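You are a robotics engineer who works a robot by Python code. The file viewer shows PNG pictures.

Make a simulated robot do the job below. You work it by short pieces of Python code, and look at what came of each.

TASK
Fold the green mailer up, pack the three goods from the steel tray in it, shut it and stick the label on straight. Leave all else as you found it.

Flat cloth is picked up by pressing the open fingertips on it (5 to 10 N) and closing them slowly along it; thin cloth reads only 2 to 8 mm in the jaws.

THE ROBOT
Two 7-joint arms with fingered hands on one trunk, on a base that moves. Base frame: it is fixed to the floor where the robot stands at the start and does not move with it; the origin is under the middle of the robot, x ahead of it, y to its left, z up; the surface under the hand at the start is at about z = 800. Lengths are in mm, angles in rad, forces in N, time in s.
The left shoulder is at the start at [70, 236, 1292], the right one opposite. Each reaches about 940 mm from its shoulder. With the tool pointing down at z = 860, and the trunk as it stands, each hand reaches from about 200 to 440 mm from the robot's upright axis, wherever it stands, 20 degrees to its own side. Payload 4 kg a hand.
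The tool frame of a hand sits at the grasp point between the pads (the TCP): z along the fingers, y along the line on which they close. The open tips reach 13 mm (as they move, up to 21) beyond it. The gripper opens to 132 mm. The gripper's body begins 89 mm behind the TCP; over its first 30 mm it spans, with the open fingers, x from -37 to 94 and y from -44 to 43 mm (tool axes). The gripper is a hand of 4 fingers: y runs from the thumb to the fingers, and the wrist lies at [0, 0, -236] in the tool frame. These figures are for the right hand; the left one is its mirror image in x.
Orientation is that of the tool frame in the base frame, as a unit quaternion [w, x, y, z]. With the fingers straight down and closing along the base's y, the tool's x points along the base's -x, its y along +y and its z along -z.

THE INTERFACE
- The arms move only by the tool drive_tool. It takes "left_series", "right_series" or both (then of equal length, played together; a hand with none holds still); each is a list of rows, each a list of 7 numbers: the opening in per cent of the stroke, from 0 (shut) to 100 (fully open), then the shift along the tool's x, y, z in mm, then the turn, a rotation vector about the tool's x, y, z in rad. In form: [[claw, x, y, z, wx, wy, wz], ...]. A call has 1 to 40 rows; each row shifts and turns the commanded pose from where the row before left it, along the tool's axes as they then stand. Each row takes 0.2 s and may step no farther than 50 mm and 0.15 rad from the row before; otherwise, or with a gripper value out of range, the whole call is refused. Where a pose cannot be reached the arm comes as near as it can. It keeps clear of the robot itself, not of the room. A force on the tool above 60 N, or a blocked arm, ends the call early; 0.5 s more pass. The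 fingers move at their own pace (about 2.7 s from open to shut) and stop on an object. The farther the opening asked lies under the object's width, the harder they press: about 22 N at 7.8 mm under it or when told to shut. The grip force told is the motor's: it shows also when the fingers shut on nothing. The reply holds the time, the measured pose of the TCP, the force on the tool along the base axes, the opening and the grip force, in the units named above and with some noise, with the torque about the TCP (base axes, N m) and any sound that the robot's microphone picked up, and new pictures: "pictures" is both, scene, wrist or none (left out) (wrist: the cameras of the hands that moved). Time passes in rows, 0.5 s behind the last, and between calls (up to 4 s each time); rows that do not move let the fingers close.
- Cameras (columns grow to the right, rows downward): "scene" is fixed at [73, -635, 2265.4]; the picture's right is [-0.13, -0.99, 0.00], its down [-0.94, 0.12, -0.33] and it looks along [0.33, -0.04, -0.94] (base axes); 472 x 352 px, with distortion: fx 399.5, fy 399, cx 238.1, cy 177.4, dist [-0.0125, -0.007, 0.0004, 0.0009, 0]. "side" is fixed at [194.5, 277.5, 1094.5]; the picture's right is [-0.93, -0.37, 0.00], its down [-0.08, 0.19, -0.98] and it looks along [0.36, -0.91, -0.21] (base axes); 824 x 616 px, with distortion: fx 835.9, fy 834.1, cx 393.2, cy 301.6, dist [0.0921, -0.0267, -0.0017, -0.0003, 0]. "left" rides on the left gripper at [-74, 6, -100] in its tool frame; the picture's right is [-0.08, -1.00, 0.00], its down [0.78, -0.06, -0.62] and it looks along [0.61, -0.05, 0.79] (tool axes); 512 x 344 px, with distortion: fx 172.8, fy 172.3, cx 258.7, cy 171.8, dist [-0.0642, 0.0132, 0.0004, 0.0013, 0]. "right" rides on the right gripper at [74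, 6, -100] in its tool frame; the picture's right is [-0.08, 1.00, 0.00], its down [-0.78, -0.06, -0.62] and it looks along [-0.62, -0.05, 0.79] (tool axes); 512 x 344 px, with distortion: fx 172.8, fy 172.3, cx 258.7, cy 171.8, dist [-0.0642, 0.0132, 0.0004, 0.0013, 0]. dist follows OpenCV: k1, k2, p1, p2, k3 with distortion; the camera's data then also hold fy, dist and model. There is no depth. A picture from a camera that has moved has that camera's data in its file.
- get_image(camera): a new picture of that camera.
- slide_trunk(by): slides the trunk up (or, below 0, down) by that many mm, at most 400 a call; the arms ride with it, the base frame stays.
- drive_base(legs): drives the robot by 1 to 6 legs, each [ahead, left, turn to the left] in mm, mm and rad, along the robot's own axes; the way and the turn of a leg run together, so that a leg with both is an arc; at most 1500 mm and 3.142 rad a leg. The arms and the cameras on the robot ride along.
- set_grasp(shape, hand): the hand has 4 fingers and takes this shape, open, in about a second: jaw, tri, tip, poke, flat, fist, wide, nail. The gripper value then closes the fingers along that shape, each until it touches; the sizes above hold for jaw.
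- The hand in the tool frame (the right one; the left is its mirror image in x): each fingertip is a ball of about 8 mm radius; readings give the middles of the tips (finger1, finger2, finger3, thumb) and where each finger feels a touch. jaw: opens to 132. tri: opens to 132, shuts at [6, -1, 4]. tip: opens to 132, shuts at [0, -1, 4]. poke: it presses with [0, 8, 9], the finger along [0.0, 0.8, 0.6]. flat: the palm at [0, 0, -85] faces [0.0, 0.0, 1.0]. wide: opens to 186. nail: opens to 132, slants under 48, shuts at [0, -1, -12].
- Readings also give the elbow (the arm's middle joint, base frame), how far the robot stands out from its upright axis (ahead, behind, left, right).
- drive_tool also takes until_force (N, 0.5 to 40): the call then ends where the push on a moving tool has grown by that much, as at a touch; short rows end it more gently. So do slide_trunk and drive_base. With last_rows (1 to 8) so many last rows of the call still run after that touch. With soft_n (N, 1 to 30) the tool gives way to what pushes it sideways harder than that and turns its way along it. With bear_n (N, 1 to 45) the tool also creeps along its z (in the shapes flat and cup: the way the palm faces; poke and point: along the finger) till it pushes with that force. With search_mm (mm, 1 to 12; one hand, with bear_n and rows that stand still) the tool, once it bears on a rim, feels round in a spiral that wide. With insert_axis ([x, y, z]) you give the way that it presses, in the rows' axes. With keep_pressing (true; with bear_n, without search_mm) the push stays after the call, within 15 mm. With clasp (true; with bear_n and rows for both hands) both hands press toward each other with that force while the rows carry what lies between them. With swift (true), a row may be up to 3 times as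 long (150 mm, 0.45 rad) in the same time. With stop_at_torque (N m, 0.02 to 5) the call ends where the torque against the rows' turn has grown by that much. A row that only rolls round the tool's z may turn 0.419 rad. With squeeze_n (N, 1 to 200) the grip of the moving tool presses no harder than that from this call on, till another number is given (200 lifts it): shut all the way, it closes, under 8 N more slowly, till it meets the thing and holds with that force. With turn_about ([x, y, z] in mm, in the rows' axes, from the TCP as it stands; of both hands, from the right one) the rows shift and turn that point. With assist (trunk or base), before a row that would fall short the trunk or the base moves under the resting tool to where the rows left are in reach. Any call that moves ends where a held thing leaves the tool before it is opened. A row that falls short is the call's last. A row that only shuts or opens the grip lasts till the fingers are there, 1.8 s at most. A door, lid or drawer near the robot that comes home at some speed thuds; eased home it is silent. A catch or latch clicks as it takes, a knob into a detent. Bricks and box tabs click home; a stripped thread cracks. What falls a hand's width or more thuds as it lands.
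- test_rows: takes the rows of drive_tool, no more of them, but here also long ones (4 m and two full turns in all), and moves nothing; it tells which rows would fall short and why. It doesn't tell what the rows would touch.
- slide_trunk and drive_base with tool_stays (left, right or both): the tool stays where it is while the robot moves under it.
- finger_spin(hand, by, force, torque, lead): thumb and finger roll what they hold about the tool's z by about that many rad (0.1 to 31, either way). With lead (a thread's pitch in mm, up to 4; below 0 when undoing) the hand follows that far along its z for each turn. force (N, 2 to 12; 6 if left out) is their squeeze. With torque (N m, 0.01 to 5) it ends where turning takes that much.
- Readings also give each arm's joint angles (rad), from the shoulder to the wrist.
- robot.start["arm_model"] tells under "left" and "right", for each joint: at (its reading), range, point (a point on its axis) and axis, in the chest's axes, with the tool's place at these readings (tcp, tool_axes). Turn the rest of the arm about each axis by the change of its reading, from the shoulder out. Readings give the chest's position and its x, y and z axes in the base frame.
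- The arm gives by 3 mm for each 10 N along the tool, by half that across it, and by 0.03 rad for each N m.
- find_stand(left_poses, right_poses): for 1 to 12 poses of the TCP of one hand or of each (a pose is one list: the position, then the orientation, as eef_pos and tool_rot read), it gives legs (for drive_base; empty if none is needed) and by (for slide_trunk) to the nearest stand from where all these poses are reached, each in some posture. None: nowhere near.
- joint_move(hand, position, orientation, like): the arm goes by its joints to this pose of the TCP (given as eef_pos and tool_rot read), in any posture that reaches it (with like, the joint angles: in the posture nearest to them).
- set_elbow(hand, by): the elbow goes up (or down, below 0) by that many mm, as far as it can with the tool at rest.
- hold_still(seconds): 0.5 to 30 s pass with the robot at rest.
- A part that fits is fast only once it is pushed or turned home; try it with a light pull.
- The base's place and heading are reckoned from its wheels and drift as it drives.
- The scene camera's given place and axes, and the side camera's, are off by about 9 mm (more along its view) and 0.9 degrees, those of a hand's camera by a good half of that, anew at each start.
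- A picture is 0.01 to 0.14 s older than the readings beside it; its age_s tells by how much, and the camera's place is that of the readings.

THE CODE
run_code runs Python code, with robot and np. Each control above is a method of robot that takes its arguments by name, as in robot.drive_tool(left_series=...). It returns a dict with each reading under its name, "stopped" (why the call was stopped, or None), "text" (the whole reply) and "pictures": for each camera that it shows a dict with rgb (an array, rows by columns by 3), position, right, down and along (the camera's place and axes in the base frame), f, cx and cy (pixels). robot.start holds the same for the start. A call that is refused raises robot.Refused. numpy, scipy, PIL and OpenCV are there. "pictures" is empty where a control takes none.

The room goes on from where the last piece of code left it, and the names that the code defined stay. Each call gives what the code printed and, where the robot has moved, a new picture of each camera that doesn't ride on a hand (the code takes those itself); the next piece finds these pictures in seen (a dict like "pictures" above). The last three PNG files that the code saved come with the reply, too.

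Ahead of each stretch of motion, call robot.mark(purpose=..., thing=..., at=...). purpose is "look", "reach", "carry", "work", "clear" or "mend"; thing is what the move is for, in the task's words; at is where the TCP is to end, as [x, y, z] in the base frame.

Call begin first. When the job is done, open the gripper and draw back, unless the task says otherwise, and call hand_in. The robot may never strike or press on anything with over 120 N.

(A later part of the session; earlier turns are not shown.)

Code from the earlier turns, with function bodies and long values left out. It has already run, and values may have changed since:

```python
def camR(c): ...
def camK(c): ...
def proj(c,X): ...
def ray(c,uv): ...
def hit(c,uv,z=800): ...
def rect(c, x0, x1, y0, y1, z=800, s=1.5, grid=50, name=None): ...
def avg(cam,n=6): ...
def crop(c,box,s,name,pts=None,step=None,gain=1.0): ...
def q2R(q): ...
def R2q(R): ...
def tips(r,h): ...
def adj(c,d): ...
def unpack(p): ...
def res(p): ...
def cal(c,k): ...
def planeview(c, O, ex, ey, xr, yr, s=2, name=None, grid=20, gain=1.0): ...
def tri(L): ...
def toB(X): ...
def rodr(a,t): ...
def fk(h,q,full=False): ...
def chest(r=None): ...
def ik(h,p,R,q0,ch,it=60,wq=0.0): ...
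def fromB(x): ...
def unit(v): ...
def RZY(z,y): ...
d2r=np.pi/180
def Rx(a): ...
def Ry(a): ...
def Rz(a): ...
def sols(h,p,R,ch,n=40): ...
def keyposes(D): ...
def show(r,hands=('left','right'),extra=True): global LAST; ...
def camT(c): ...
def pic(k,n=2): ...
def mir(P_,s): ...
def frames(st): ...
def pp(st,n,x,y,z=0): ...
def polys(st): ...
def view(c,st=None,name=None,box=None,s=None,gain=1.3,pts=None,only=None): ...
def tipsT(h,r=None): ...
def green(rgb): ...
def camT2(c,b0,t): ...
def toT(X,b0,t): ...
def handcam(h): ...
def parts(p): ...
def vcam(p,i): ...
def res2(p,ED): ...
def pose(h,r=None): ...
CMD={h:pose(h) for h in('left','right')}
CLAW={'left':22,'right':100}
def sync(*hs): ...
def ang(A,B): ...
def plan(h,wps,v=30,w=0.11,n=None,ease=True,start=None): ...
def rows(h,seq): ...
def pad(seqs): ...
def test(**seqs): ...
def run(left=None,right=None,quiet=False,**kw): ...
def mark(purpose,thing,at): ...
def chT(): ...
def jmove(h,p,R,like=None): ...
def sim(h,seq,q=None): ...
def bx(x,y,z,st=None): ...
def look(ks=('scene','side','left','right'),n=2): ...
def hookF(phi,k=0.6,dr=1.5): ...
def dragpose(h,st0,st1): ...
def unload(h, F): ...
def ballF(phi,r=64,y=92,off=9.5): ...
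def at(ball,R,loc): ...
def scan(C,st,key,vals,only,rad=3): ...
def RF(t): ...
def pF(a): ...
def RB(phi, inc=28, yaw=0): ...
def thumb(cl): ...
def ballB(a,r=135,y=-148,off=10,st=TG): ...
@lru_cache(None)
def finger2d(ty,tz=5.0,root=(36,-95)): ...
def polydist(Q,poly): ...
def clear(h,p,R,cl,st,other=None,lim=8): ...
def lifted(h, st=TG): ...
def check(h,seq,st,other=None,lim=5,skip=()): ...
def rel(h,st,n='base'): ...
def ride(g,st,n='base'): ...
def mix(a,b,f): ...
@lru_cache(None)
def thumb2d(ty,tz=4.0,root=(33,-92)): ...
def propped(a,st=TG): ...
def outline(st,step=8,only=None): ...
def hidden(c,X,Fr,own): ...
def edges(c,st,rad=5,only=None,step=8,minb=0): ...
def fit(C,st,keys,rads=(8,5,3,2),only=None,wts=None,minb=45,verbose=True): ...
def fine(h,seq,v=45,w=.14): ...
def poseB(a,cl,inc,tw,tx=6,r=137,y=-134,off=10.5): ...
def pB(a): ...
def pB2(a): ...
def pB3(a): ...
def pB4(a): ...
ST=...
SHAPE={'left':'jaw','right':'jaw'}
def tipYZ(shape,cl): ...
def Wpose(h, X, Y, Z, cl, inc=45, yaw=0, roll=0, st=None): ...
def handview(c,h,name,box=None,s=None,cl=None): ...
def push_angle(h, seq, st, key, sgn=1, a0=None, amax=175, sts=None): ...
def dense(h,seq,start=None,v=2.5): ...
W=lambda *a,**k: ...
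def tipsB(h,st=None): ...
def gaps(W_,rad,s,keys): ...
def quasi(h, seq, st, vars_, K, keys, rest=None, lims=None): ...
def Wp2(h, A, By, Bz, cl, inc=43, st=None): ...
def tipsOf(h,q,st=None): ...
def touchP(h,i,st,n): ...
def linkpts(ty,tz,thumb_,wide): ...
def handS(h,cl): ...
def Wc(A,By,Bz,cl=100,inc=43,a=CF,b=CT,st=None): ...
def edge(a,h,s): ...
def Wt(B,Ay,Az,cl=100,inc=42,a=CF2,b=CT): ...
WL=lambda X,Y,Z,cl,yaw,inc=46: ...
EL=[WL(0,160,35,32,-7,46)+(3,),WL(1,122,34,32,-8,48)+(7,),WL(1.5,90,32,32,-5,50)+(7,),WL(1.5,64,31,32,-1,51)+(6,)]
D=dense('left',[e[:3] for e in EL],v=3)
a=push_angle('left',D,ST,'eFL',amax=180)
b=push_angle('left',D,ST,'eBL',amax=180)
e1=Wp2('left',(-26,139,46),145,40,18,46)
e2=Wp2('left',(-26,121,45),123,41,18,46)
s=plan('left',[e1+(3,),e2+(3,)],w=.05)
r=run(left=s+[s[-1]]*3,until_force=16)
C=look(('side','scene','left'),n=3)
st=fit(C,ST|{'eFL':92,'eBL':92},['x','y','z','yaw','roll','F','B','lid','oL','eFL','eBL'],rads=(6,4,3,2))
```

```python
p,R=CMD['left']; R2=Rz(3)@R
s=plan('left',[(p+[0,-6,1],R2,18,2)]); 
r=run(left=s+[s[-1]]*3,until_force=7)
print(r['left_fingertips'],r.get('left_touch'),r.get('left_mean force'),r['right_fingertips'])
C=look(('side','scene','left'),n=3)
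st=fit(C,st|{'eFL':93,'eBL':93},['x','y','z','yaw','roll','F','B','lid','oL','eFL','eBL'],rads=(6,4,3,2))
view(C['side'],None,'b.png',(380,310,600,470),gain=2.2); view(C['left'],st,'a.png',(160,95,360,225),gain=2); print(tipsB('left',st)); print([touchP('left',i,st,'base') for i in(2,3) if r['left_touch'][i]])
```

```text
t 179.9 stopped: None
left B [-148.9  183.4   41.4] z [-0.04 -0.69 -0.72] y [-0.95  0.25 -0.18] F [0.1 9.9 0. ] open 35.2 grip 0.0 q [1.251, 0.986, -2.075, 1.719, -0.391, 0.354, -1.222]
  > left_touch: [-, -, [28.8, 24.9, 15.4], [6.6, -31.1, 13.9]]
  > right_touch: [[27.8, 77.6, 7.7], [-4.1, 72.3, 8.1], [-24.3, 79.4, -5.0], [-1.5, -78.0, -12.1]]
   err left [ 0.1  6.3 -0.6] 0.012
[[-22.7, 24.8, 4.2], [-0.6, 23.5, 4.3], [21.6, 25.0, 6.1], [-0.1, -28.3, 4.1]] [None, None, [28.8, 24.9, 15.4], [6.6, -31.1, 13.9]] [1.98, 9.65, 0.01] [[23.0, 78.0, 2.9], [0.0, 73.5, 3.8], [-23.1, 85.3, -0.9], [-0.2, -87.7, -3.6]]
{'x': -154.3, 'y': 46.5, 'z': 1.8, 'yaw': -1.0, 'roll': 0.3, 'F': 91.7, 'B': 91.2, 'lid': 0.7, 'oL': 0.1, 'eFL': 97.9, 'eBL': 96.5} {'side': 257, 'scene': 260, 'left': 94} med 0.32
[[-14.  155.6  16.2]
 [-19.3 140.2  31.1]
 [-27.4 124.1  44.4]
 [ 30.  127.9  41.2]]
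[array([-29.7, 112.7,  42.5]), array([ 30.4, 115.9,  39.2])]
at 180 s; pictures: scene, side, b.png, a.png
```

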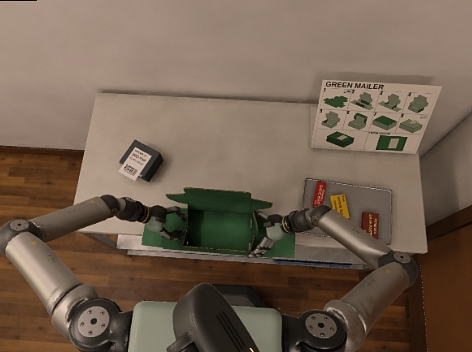

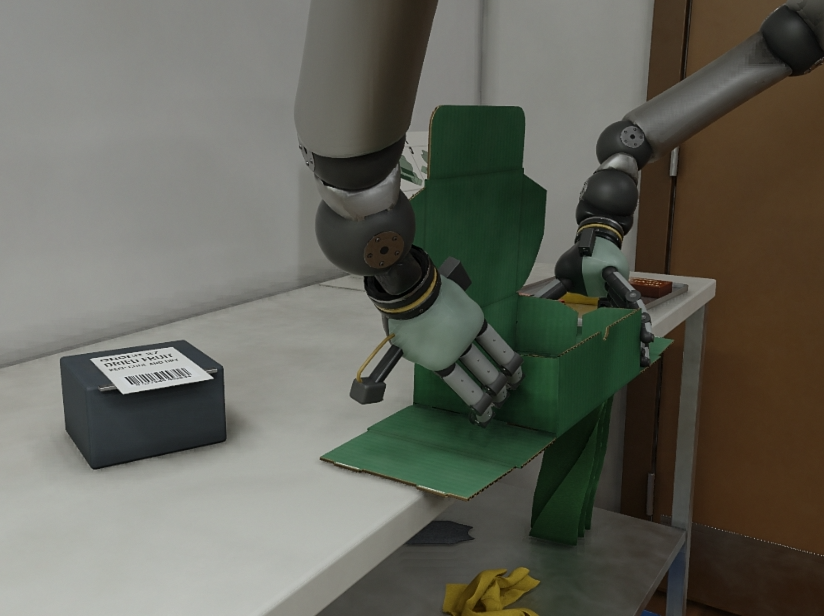

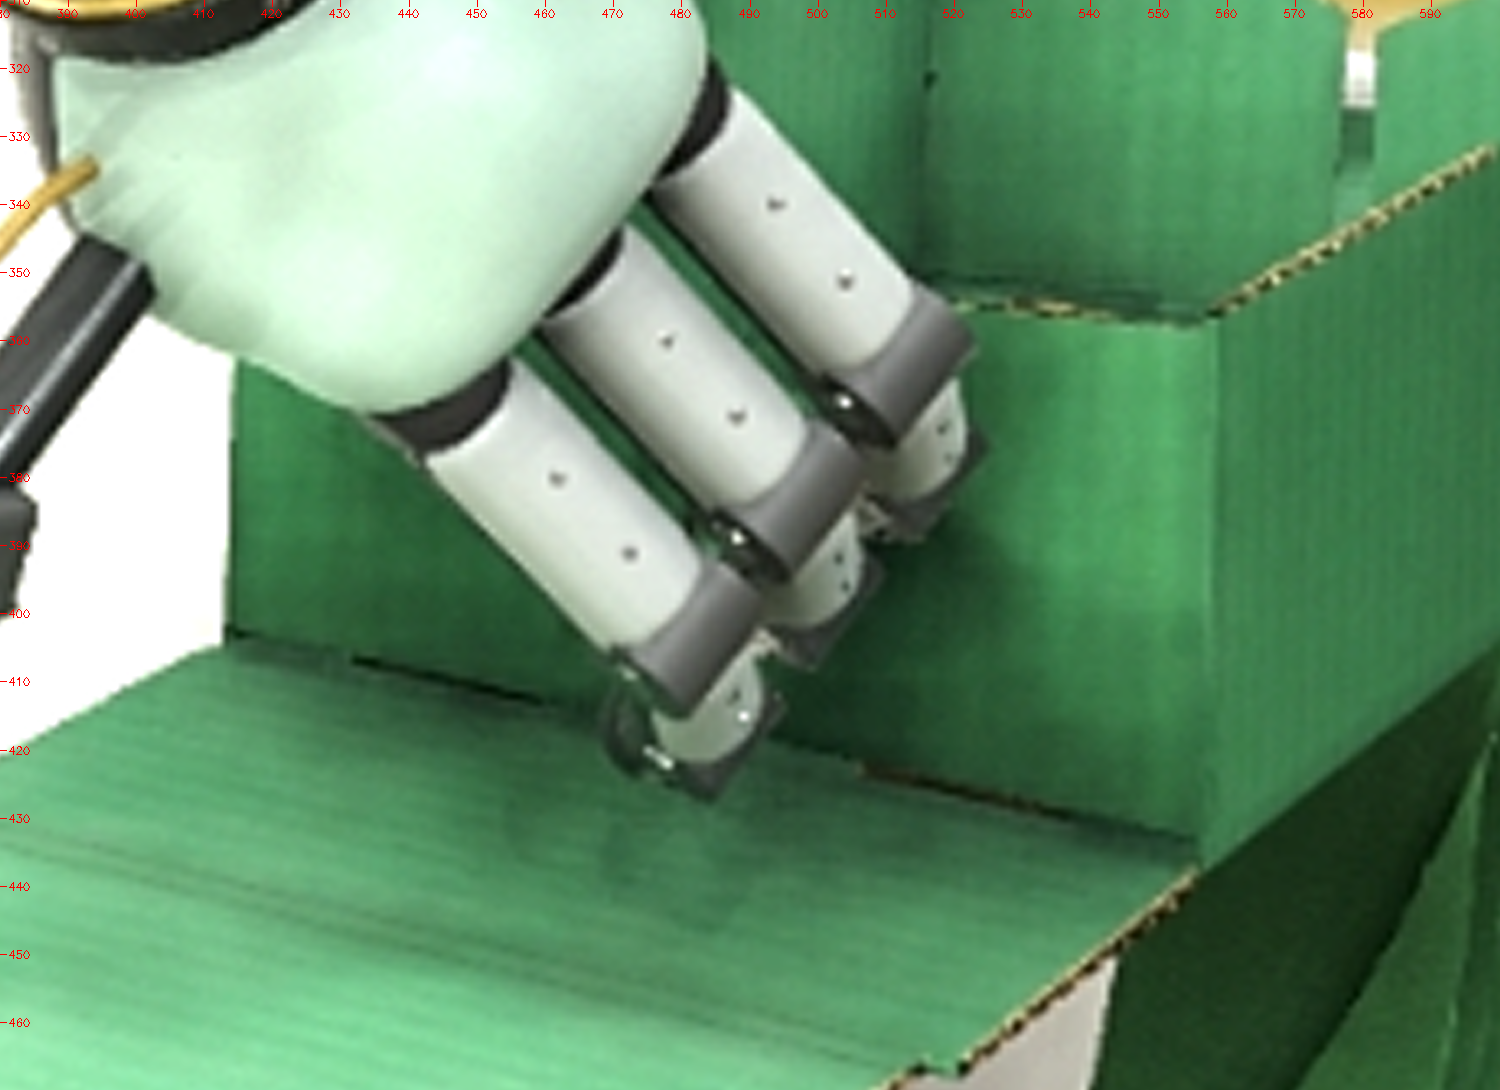

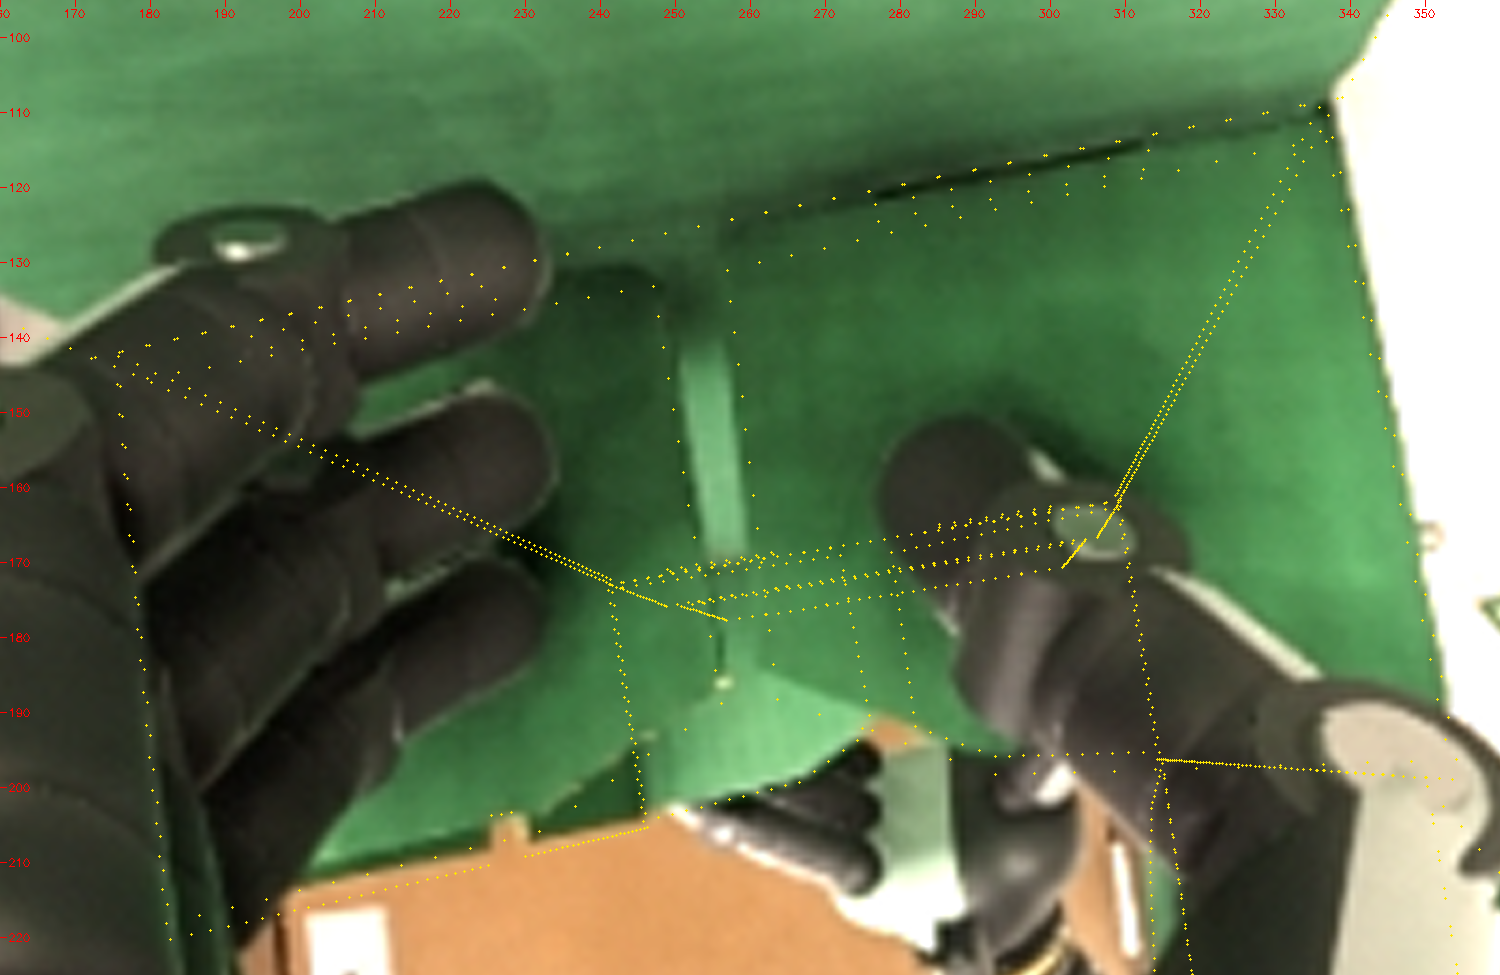

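```python
ST.update({k:st[k] for k in('F','B','lid','eFL','eBL')}); ST.update(x=-155.3,y=50.5,yaw=-.7,z=0,roll=0,oL=0,oR=0)
def locs(h,cl):
    fy,fz=tipYZ(SHAPE[h],cl); return np.array([0,fy,fz]),np.array([0,-fy-1.5,fz-1])
def SP(h,X,u,z,beta,cl,ref='th',st=None):
    # hand in the side wall's plane of motion: thumb below/outside, fingers above/inside; (u,z) is the thumb tip or the middle fingertip
    st=st or ST; s=1 if h=='left' else -1; b=beta*d2r; R_,t_=frames(st)['base']
    R=R_@RZY([0,-s*np.cos(b),-np.sin(b)],[0,-s*np.sin(b),np.cos(b)]); f,t=locs(h,cl)
    return (R_@np.array([X,s*(122.5+u),z])+t_-R@(t if ref=='th' else f),R,cl)
def arc(a,rho,off=10.5): a*=d2r; return rho*np.cos(a)+off*np.sin(a),-1+rho*np.sin(a)-off*np.cos(a)
p,R=CMD['left']
pre=SP('left',-60,184,-14,33,15); hook=SP('left',-60,149,-14,33,15)
mid=SP('left',-45,150,45,40,15)
s=plan('left',[(p+[0,22,3],R,18,10),mid,SP('left',-60,186,12,34,15),pre+(12,),hook+(9,)],v=30,w=.11)
check('left',s[3:],ST,lim=12); test(left=s); print(sim('left',s)[::3].round(2))
for b,a in((33,0),(30,30),(25,60),(20,90),(5,90)):
    q=SP('left',-60 if a<70 else -10,*arc(a,149),b,15); print(a,b,sim('left',s+plan('left',[q],start=hook[:2]))[-1].round(2),clear('left',*q,ST|{'oL':a},lim=6))
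```

```text
left clearances {'thd-iL': (2.4, 29), 'thtip-iL': (2.6, 28), 'thm-iL': (6.7, 29)}
33 rows: every row is in reach
[[ 1.25  0.99 -2.07  1.71 -0.38  0.36 -1.22  0.03  0.  ]
 [ 1.26  1.02 -2.07  1.7  -0.4   0.4  -1.21  0.04  0.  ]
 [ 1.24  1.05 -2.04  1.68 -0.44  0.44 -1.01  0.05  0.  ]
 [ 1.22  1.08 -2.    1.67 -0.47  0.49 -0.78  0.05  0.  ]
 [ 1.19  1.12 -1.96  1.67 -0.5   0.52 -0.51  0.    0.  ]
 [ 1.15  1.17 -1.92  1.67 -0.52  0.55 -0.22  0.    0.  ]
 [ 1.11  1.23 -1.88  1.68 -0.53  0.59  0.06  0.    0.  ]
 [ 1.07  1.29 -1.86  1.66 -0.54  0.63  0.32  0.    0.  ]
 [ 0.94  1.22 -1.89  1.4  -0.42  0.9   0.26  0.    0.  ]
 [ 0.9   1.17 -1.89  1.34 -0.38  0.92  0.27  0.01  0.  ]
 [ 0.89  1.17 -1.87  1.38 -0.37  0.88  0.29  0.06  0.  ]]
0 33 [ 0.89  1.18 -1.86  1.43 -0.36  0.84  0.31  0.01  0.  ] {'thtip-iL': 0.1, 'thd-iL': -0.1, 'thm-iL': 5.2}
30 30 [ 0.99  1.32 -1.83  1.65 -0.45  0.82  0.35  0.    0.  ] {'thtip-iL': 0.0, 'thd-iL': 2.7}
60 25 [ 1.01  1.38 -1.76  1.83 -0.43  0.79  0.47  0.    0.  ] {'thtip-iL': 0.1, 'thd-iL': 4.7}
90 20 [ 0.99  1.23 -1.68  1.82 -0.35  0.75  0.63  0.    0.  ] {'thtip-iL': 0.3, 'thd-iL': 5.2}
90 5 [ 0.79  1.16 -1.59  1.64 -0.14  1.04  0.65  0.    0.  ] {'thtip-iL': 0.5, 'thd-iL': 4.9}
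at 180 s; pictures: scene, side
```

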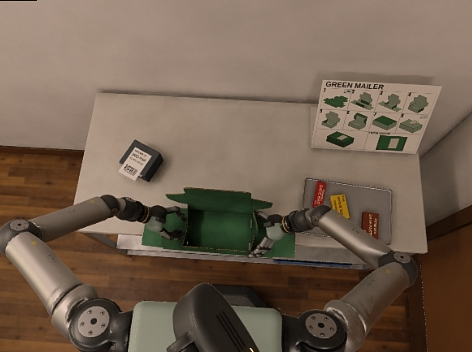

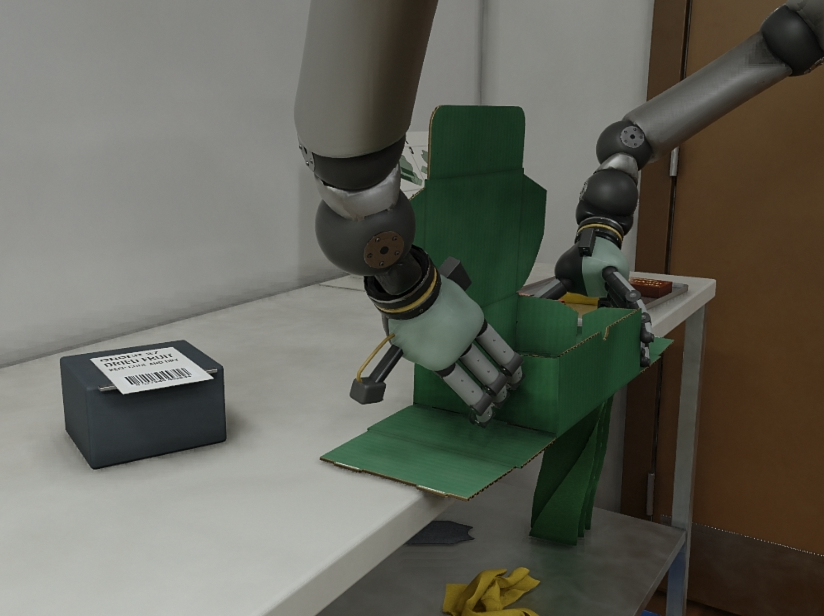

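```python
pre=SP('left',-60,182,-15,33,15); hook=SP('left',-60,148,-15,33,15)
s=plan('left',[(p+[0,24,3],R,18,10),SP('left',-55,178,34,36,15),pre+(14,)],v=30,w=.13)
check('left',s[3:],ST,lim=12)
pr,Rr=CMD['right']; sr=[(pr,Rr,CLAW['right'])]*5+[(pr-[0,0,k],Rr,CLAW['right']) for k in(1,2,3,4,5)]
mark('reach','the left side wall of the green mailer',hook[0])
if test(left=s,right=sr):
    r=run(left=s+[s[-1]]*2,right=sr)
    print(r.get('right_mean force'),r['right_ft_torque'],r['right_fingertips'])
    C=look(('side','scene','left'),n=3)
    st=fit(C,ST,['x','y','z','yaw','roll','F','B','lid','oL','eFL','eBL','dL','oR'],rads=(6,4,3,2))
    view(C['side'],st,'b.png',(300,250,700,560),gain=1.8,pts=tipsT('left')); view(C['left'],st,'a.png',gain=1.5,pts=tipsT('left')); print(tipsB('left',st))
```

```text
left clearances {'thtip-iL': (9.9, 20)}
25 rows: every row is in reach
t 186.0 stopped: None
left B [-213.1  347.5    7.9] z [-0.01 -0.83 -0.55] y [-0.01 -0.55  0.83] F [-0.3  0.2 -0.4] open 27.4 grip 0.0 q [0.874, 1.189, -1.847, 1.349, -0.417, 0.911, 0.236]
right B [-156.2  -72.7   20.7] z [-0.11  0.74 -0.67] y [-0.99 -0.12  0.03] F [-1.2 -2.1 10.2] open 143.4 grip 16.5 q [0.838, 0.86, -1.532, 1.623, -0.663, 0.281, -1.084]
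  > right_touch: [[27.9, 77.6, 7.7], [-4.0, 71.2, 10.1], [-23.8, 78.7, -3.5], [-1.6, -77.4, -10.9]]
   err left [-1.4  1.2  1. ] 0.009
   err right [ 0.7 -2.3  2.8] 0.013
[-1.58, -1.85, 10.19] [-0.01, -0.1, -0.1] [[23.0, 78.0, 2.9], [0.3, 71.7, 4.8], [-23.1, 85.3, -0.9], [0.4, -88.2, -2.9]]
{'x': -154.2, 'y': 50.2, 'z': 0.4, 'yaw': -1.0, 'roll': 0.0, 'F': 91.7, 'B': 90.9, 'lid': 1.3, 'oL': -0.0, 'eFL': 98.1, 'eBL': 93.4, 'dL': 0.6, 'oR': 0.6} {'side': 247, 'scene': 273, 'left': 211} med 0.28
[[-87.1 278.6  21.9]
 [-63.3 280.   22.7]
 [-41.7 279.   22.7]
 [-63.7 306.1 -14.5]]
at 186 s; pictures: scene, side, b.png, a.png
```

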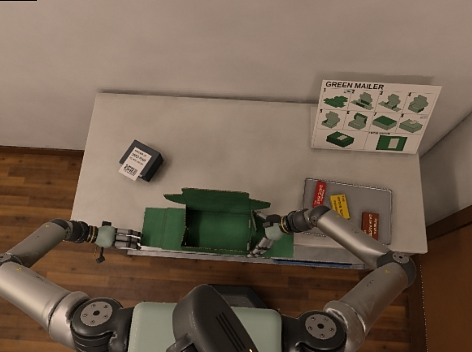

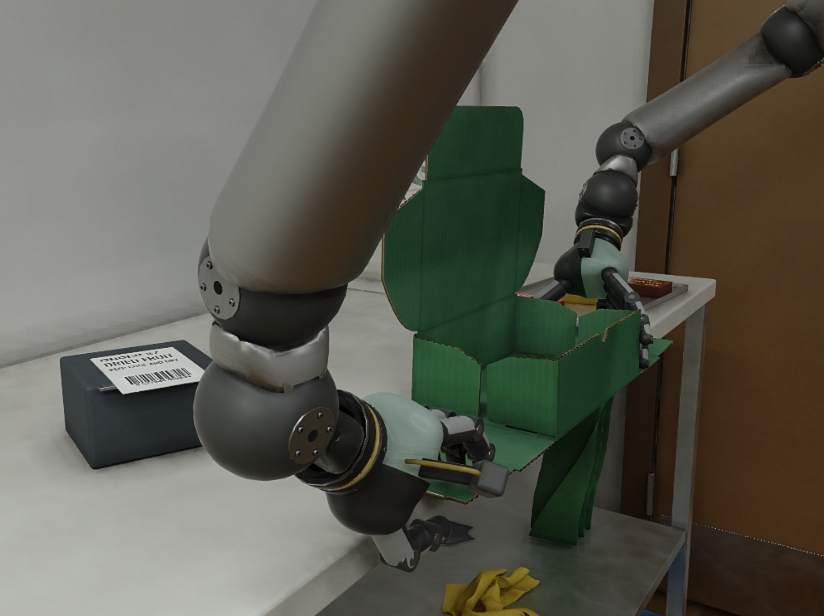

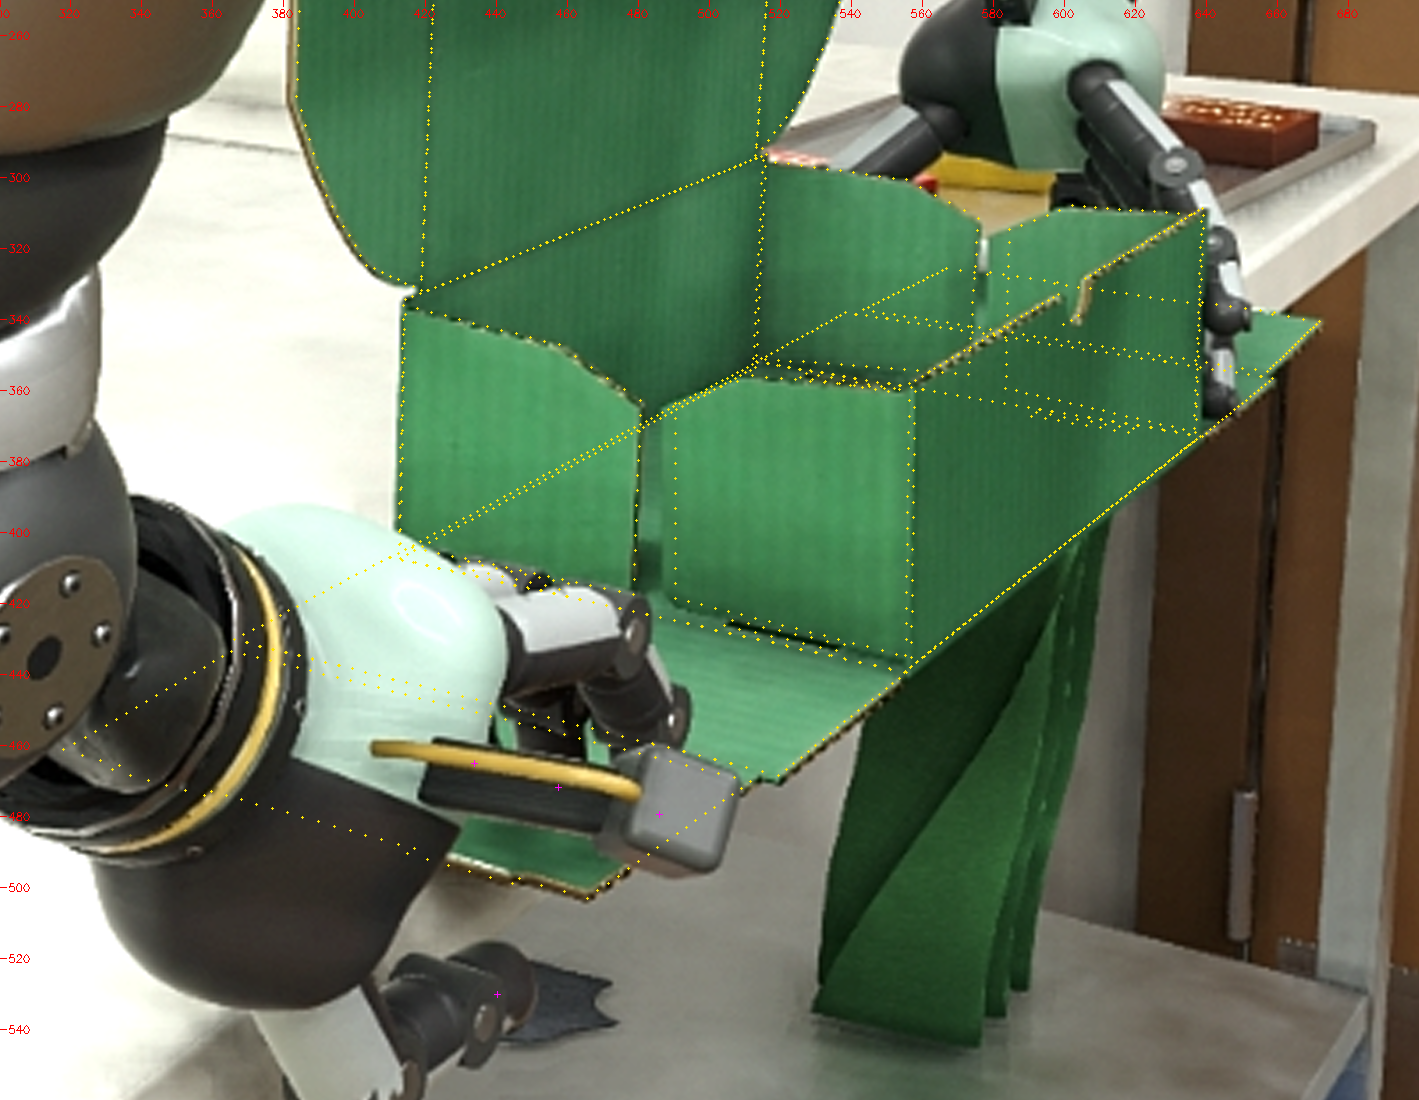

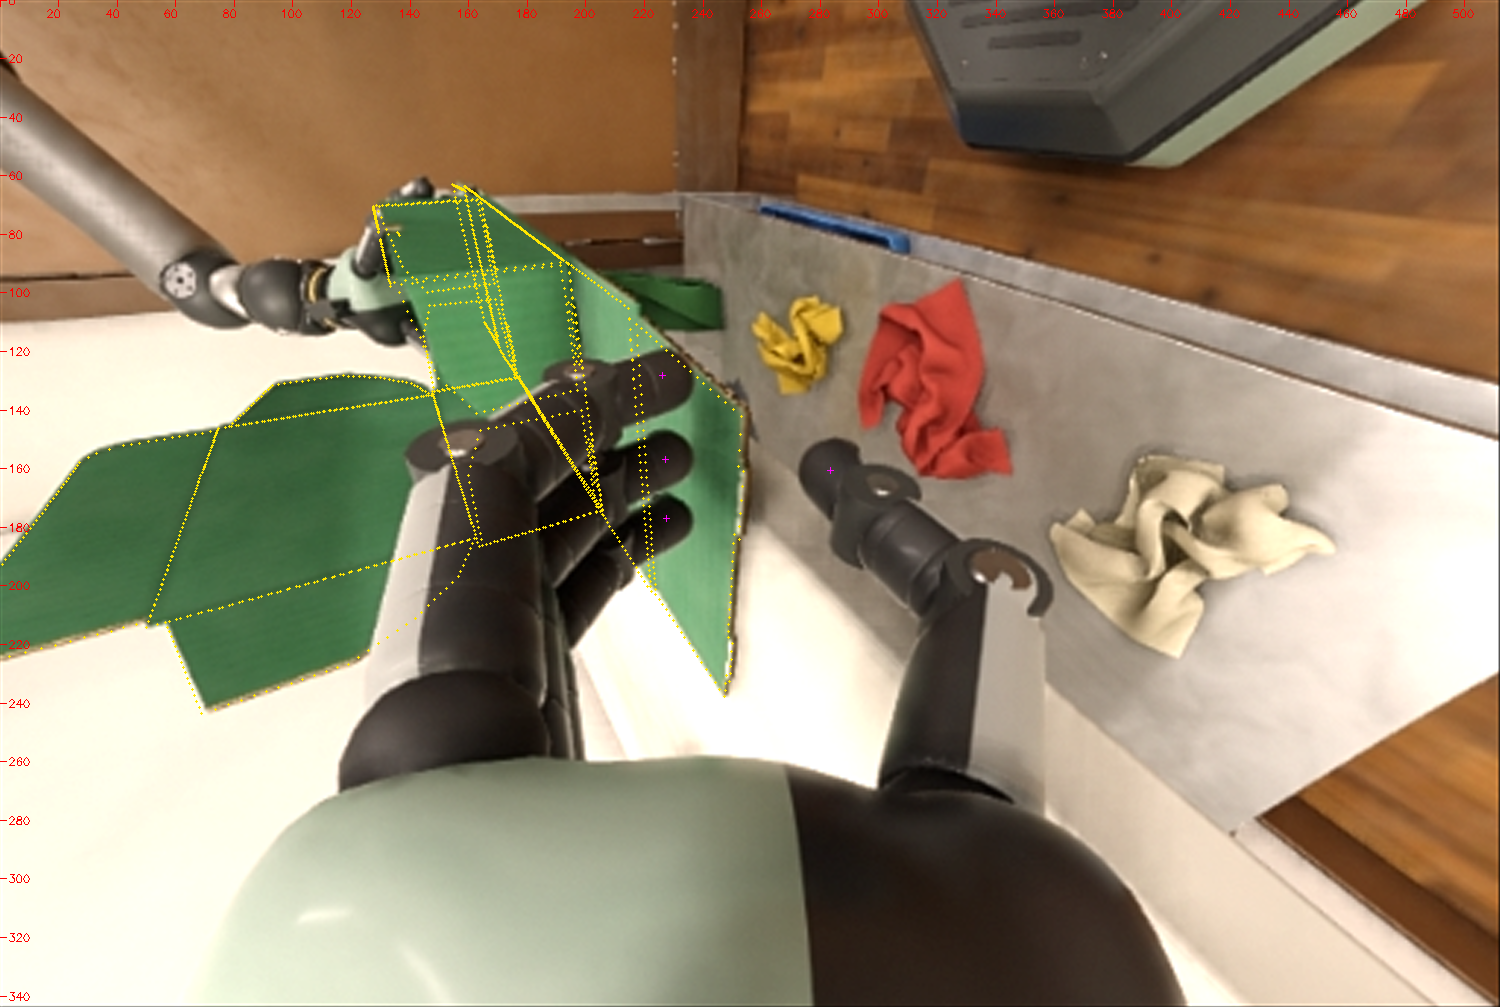

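```python
ST.update({k:st[k] for k in('x','y','yaw','F','B','lid','eFL','eBL','dL')}); ST['eFR']=82
hook=SP('left',-57,148,-15,33,15)
wp=[hook+(8,)]+[SP('left',-57,*arc(a,148),33-a*.1,15)+(8,) for a in(2,10,20,30,40)]
s=plan('left',wp,w=.08); print(len(s)); check('left',s,ST,lim=12,skip=('-iL',))
mark('work','the left side wall of the green mailer',SP('left',-10,*arc(90,148),20,15)[0])
r=run(left=s+[s[-1]]*2,until_force=6)
print(r.get('left_mean force'),r.get('right_wrist_force'),r['right_ft_torque'],r['left_fingertips'])
C=look(('side','scene','left'),n=3)
st=fit(C,ST|{'oL':38},['x','y','z','yaw','roll','F','B','lid','oL','sL','dL','oR'],rads=(12,8,6,4,3,2))
view(C['side'],st,'b.png',(300,200,700,510),gain=1.8,pts=tipsT('left')); view(C['left'],st,'a.png',gain=1.5,pts=tipsT('left')); print(tipsB('left',st))
```

```text
22
left clearances {'thp-table': (10.2, 5), 'thm-table': (10.3, 5), 'thd-table': (10.8, 5)}
t 192.4 stopped: None
left B [-205.5  286.   108.2] z [-0.01 -0.87 -0.49] y [-0.01 -0.49  0.87] F [ 0.6  0.6 -0.6] open 27.5 grip 0.1 q [0.991, 1.347, -1.772, 1.709, -0.49, 0.794, 0.365]
  > left_touch: [-, -, -, [0.0, -14.7, 6.3]]
  > right_touch: [[28.0, 77.0, 7.0], [-4.8, 70.3, 11.5], [-23.8, 80.3, -3.5], [-1.2, -77.6, -10.9]]
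   err left [ 1.7  0.2 -0.4] 0.013
[0.68, 0.52, -0.6] [-1.3, -3.2, 9.4] [0.05, 0.0, 0.06] [[-23.3, 21.8, 6.7], [0.5, 21.8, 5.2], [22.1, 22.4, 6.1], [-0.2, -23.1, 2.9]]
{'x': -154.9, 'y': 52.6, 'z': 5.5, 'yaw': -0.9, 'roll': 2.1, 'F': 91.1, 'B': 90.4, 'lid': 1.0, 'oL': 27.5, 'sL': 16.6, 'dL': 2.9, 'oR': 2.6} {'side': 225, 'scene': 277, 'left': 260} med 0.19
[[-77.7 220.2 110.3]
 [-53.9 221.5 111.2]
 [-32.3 220.3 111.4]
 [-54.3 244.3  72.4]]
at 192 s; pictures: scene, side, b.png, a.png
```

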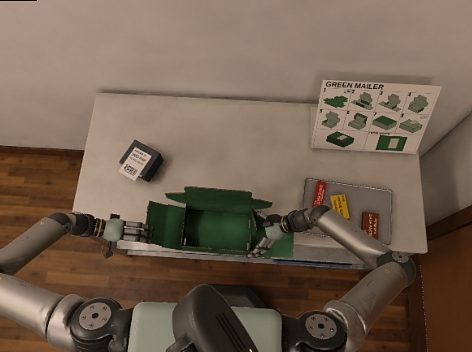

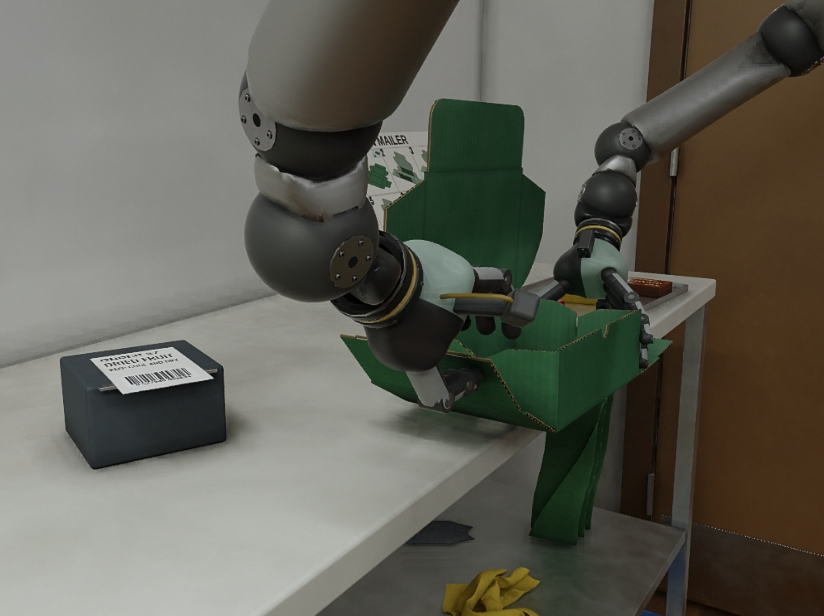

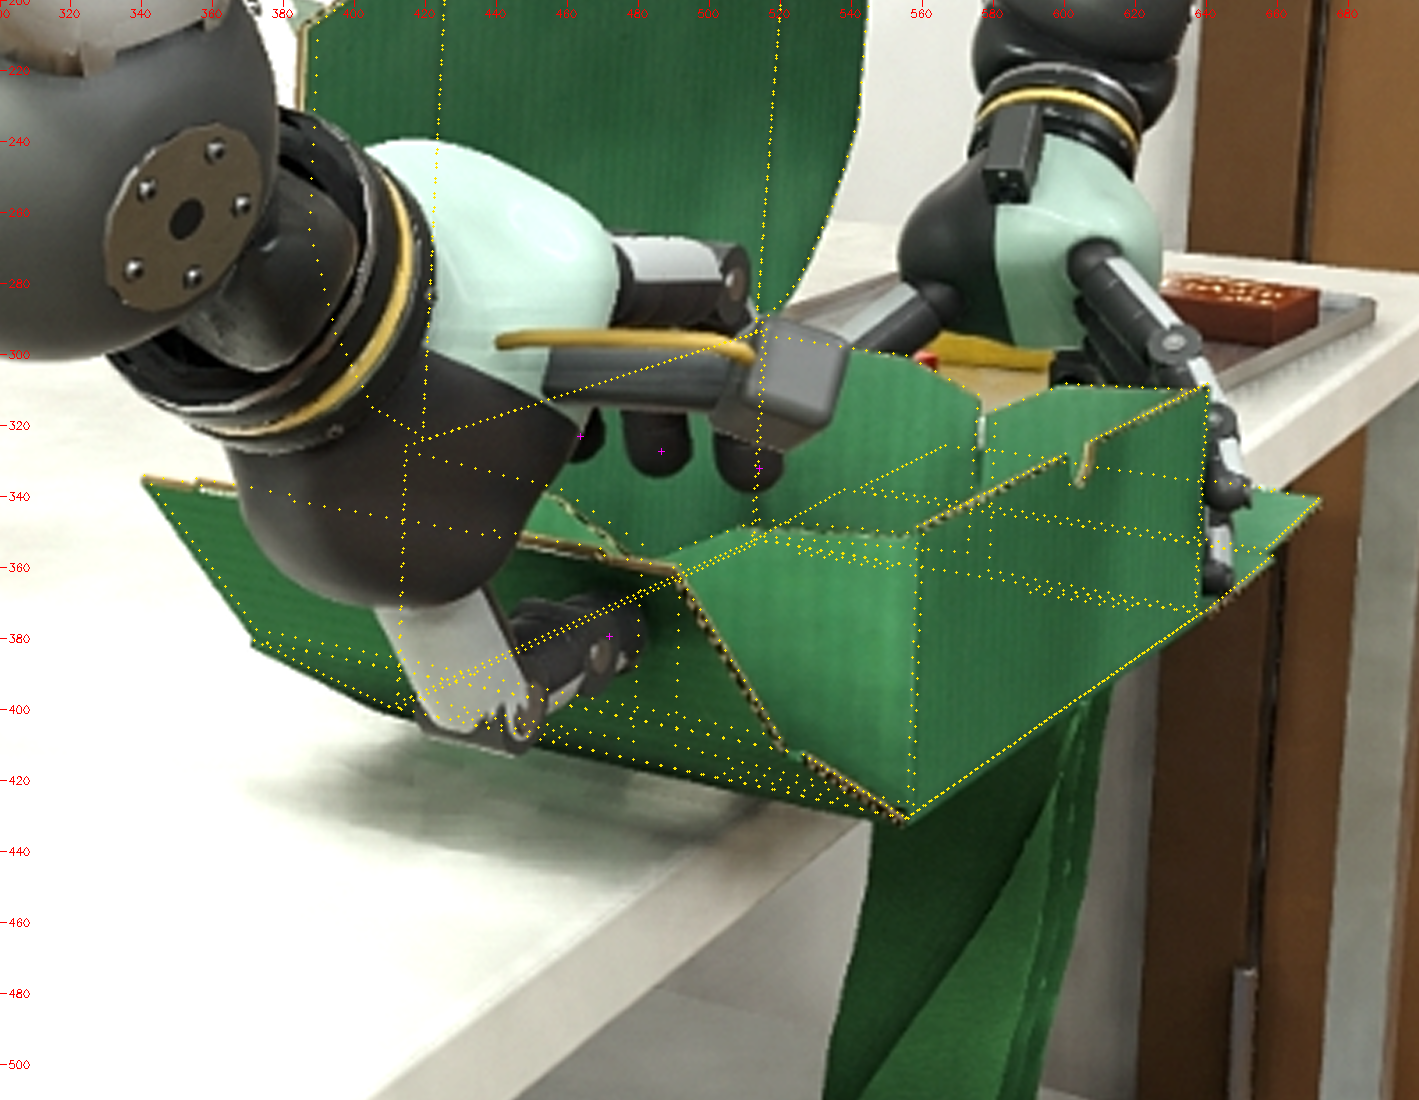

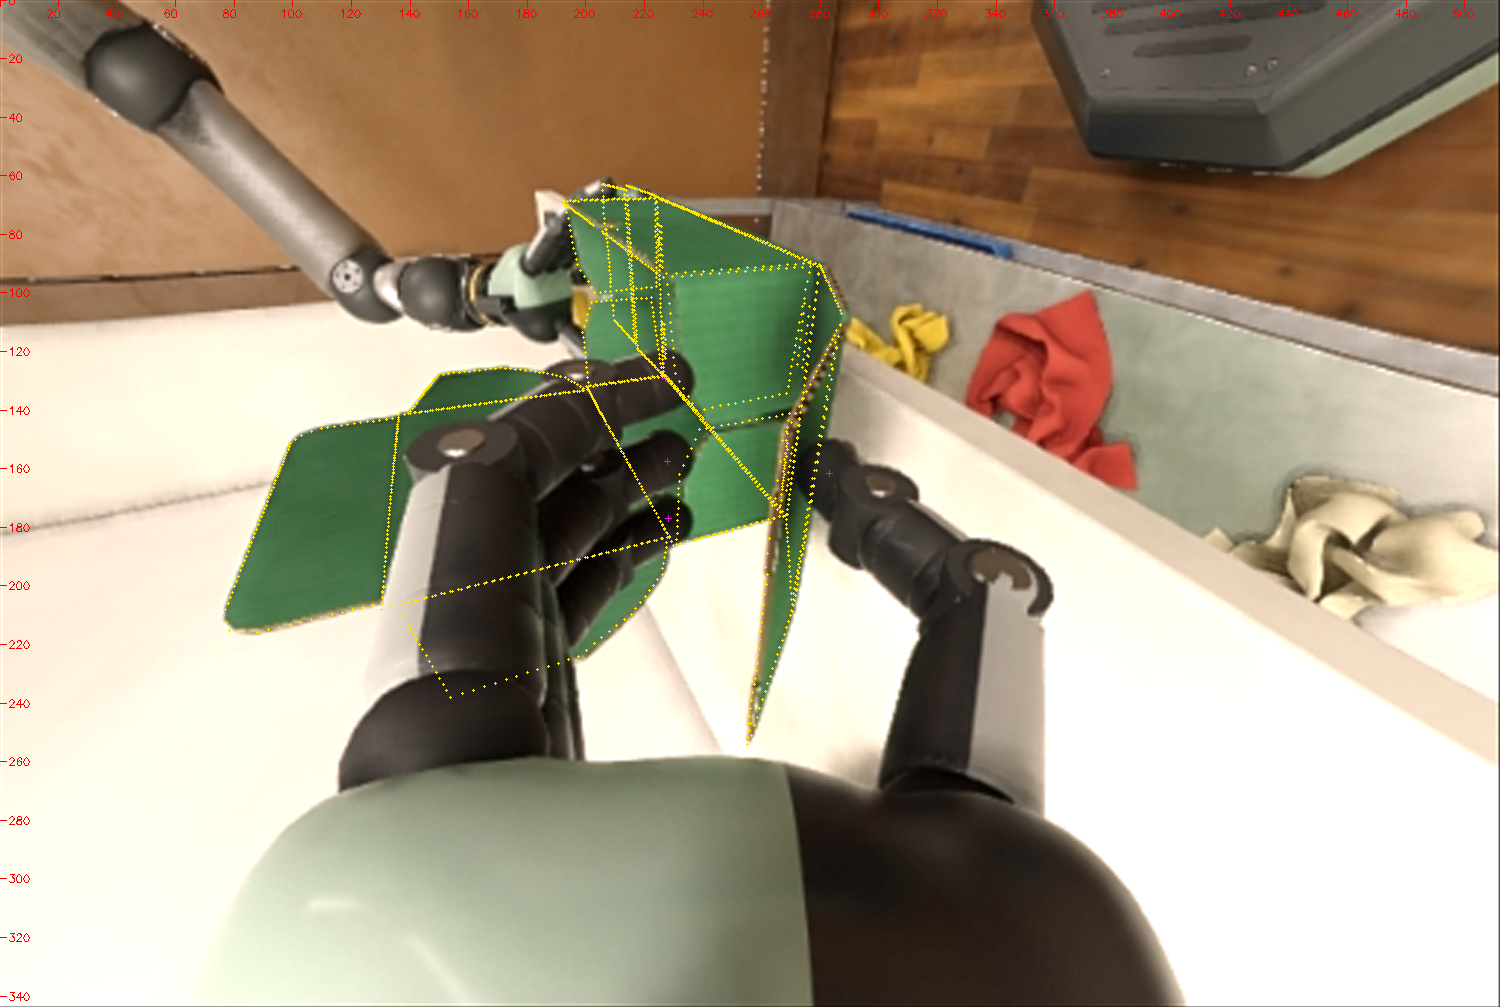

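```python
wp=[SP('left',X,*arc(a,rho),b,15)+(8,) for a,rho,X,b in((48,147,-55,27),(58,145,-50,24))]
s=plan('left',wp,w=.08); print(len(s))
r=run(left=s+[s[-1]]*3,until_force=5)
print(r.get('left_mean force'),r.get('right_wrist_force'),r['right_ft_torque'],r['left_fingertips'])
C=look(('side','scene','left','right'),n=3)
st=fit({k:C[k] for k in('side','scene','left')},st|{'oL':46,'sL':10,'iL':8},['x','y','z','yaw','roll','F','B','lid','oL','sL','iL','dL','oR'],rads=(12,8,6,4,3,2))
view(C['side'],None,'b.png',(340,200,640,460),gain=1.8,pts=tipsT('left')); view(C['left'],st,'a.png',(120,60,380,280),gain=1.5,pts=tipsT('left')); view(C['scene'],None,'c.png',(130,180,230,260),gain=1.6);print(tipsB('left',st))
```

```text
7
t 195.1 stopped: None
left B [-199.4  253.8  137.7] z [-0.02 -0.91 -0.41] y [-0.01 -0.41  0.91] F [-0.7  1.1 -0.5] open 27.5 grip 0.2 q [0.976, 1.344, -1.726, 1.768, -0.442, 0.822, 0.447]
  > left_touch: [-, -, -, [-0.1, -17.2, 9.6]]
  > right_touch: [[27.2, 76.8, 8.7], [-5.1, 68.5, 9.9], [-24.4, 79.7, -2.0], [-1.3, -79.2, -10.3]]
   err left [ 1.4  0.5 -1.8] 0.008
[-0.45, 1.21, -0.49] [-1.4, -2.2, 9.9] [-0.06, 0.03, -0.07] [[-23.3, 21.8, 6.7], [0.5, 21.8, 5.2], [22.1, 22.4, 6.1], [-0.2, -23.1, 2.9]]
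{'x': -154.6, 'y': 54.2, 'z': 3.0, 'yaw': -1.1, 'roll': 0.8, 'F': 91.8, 'B': 91.1, 'lid': 0.5, 'oL': 48.5, 'sL': 9.5, 'iL': 7.6, 'dL': 4.9, 'oR': 1.3} {'side': 232, 'scene': 236, 'left': 235} med 0.2
[[-71.9 185.7 149.2]
 [-48.1 187.1 149.8]
 [-26.5 186.  150. ]
 [-48.8 207.2 109.6]]
at 195 s; pictures: scene, side, b.png, a.png, c.png
```

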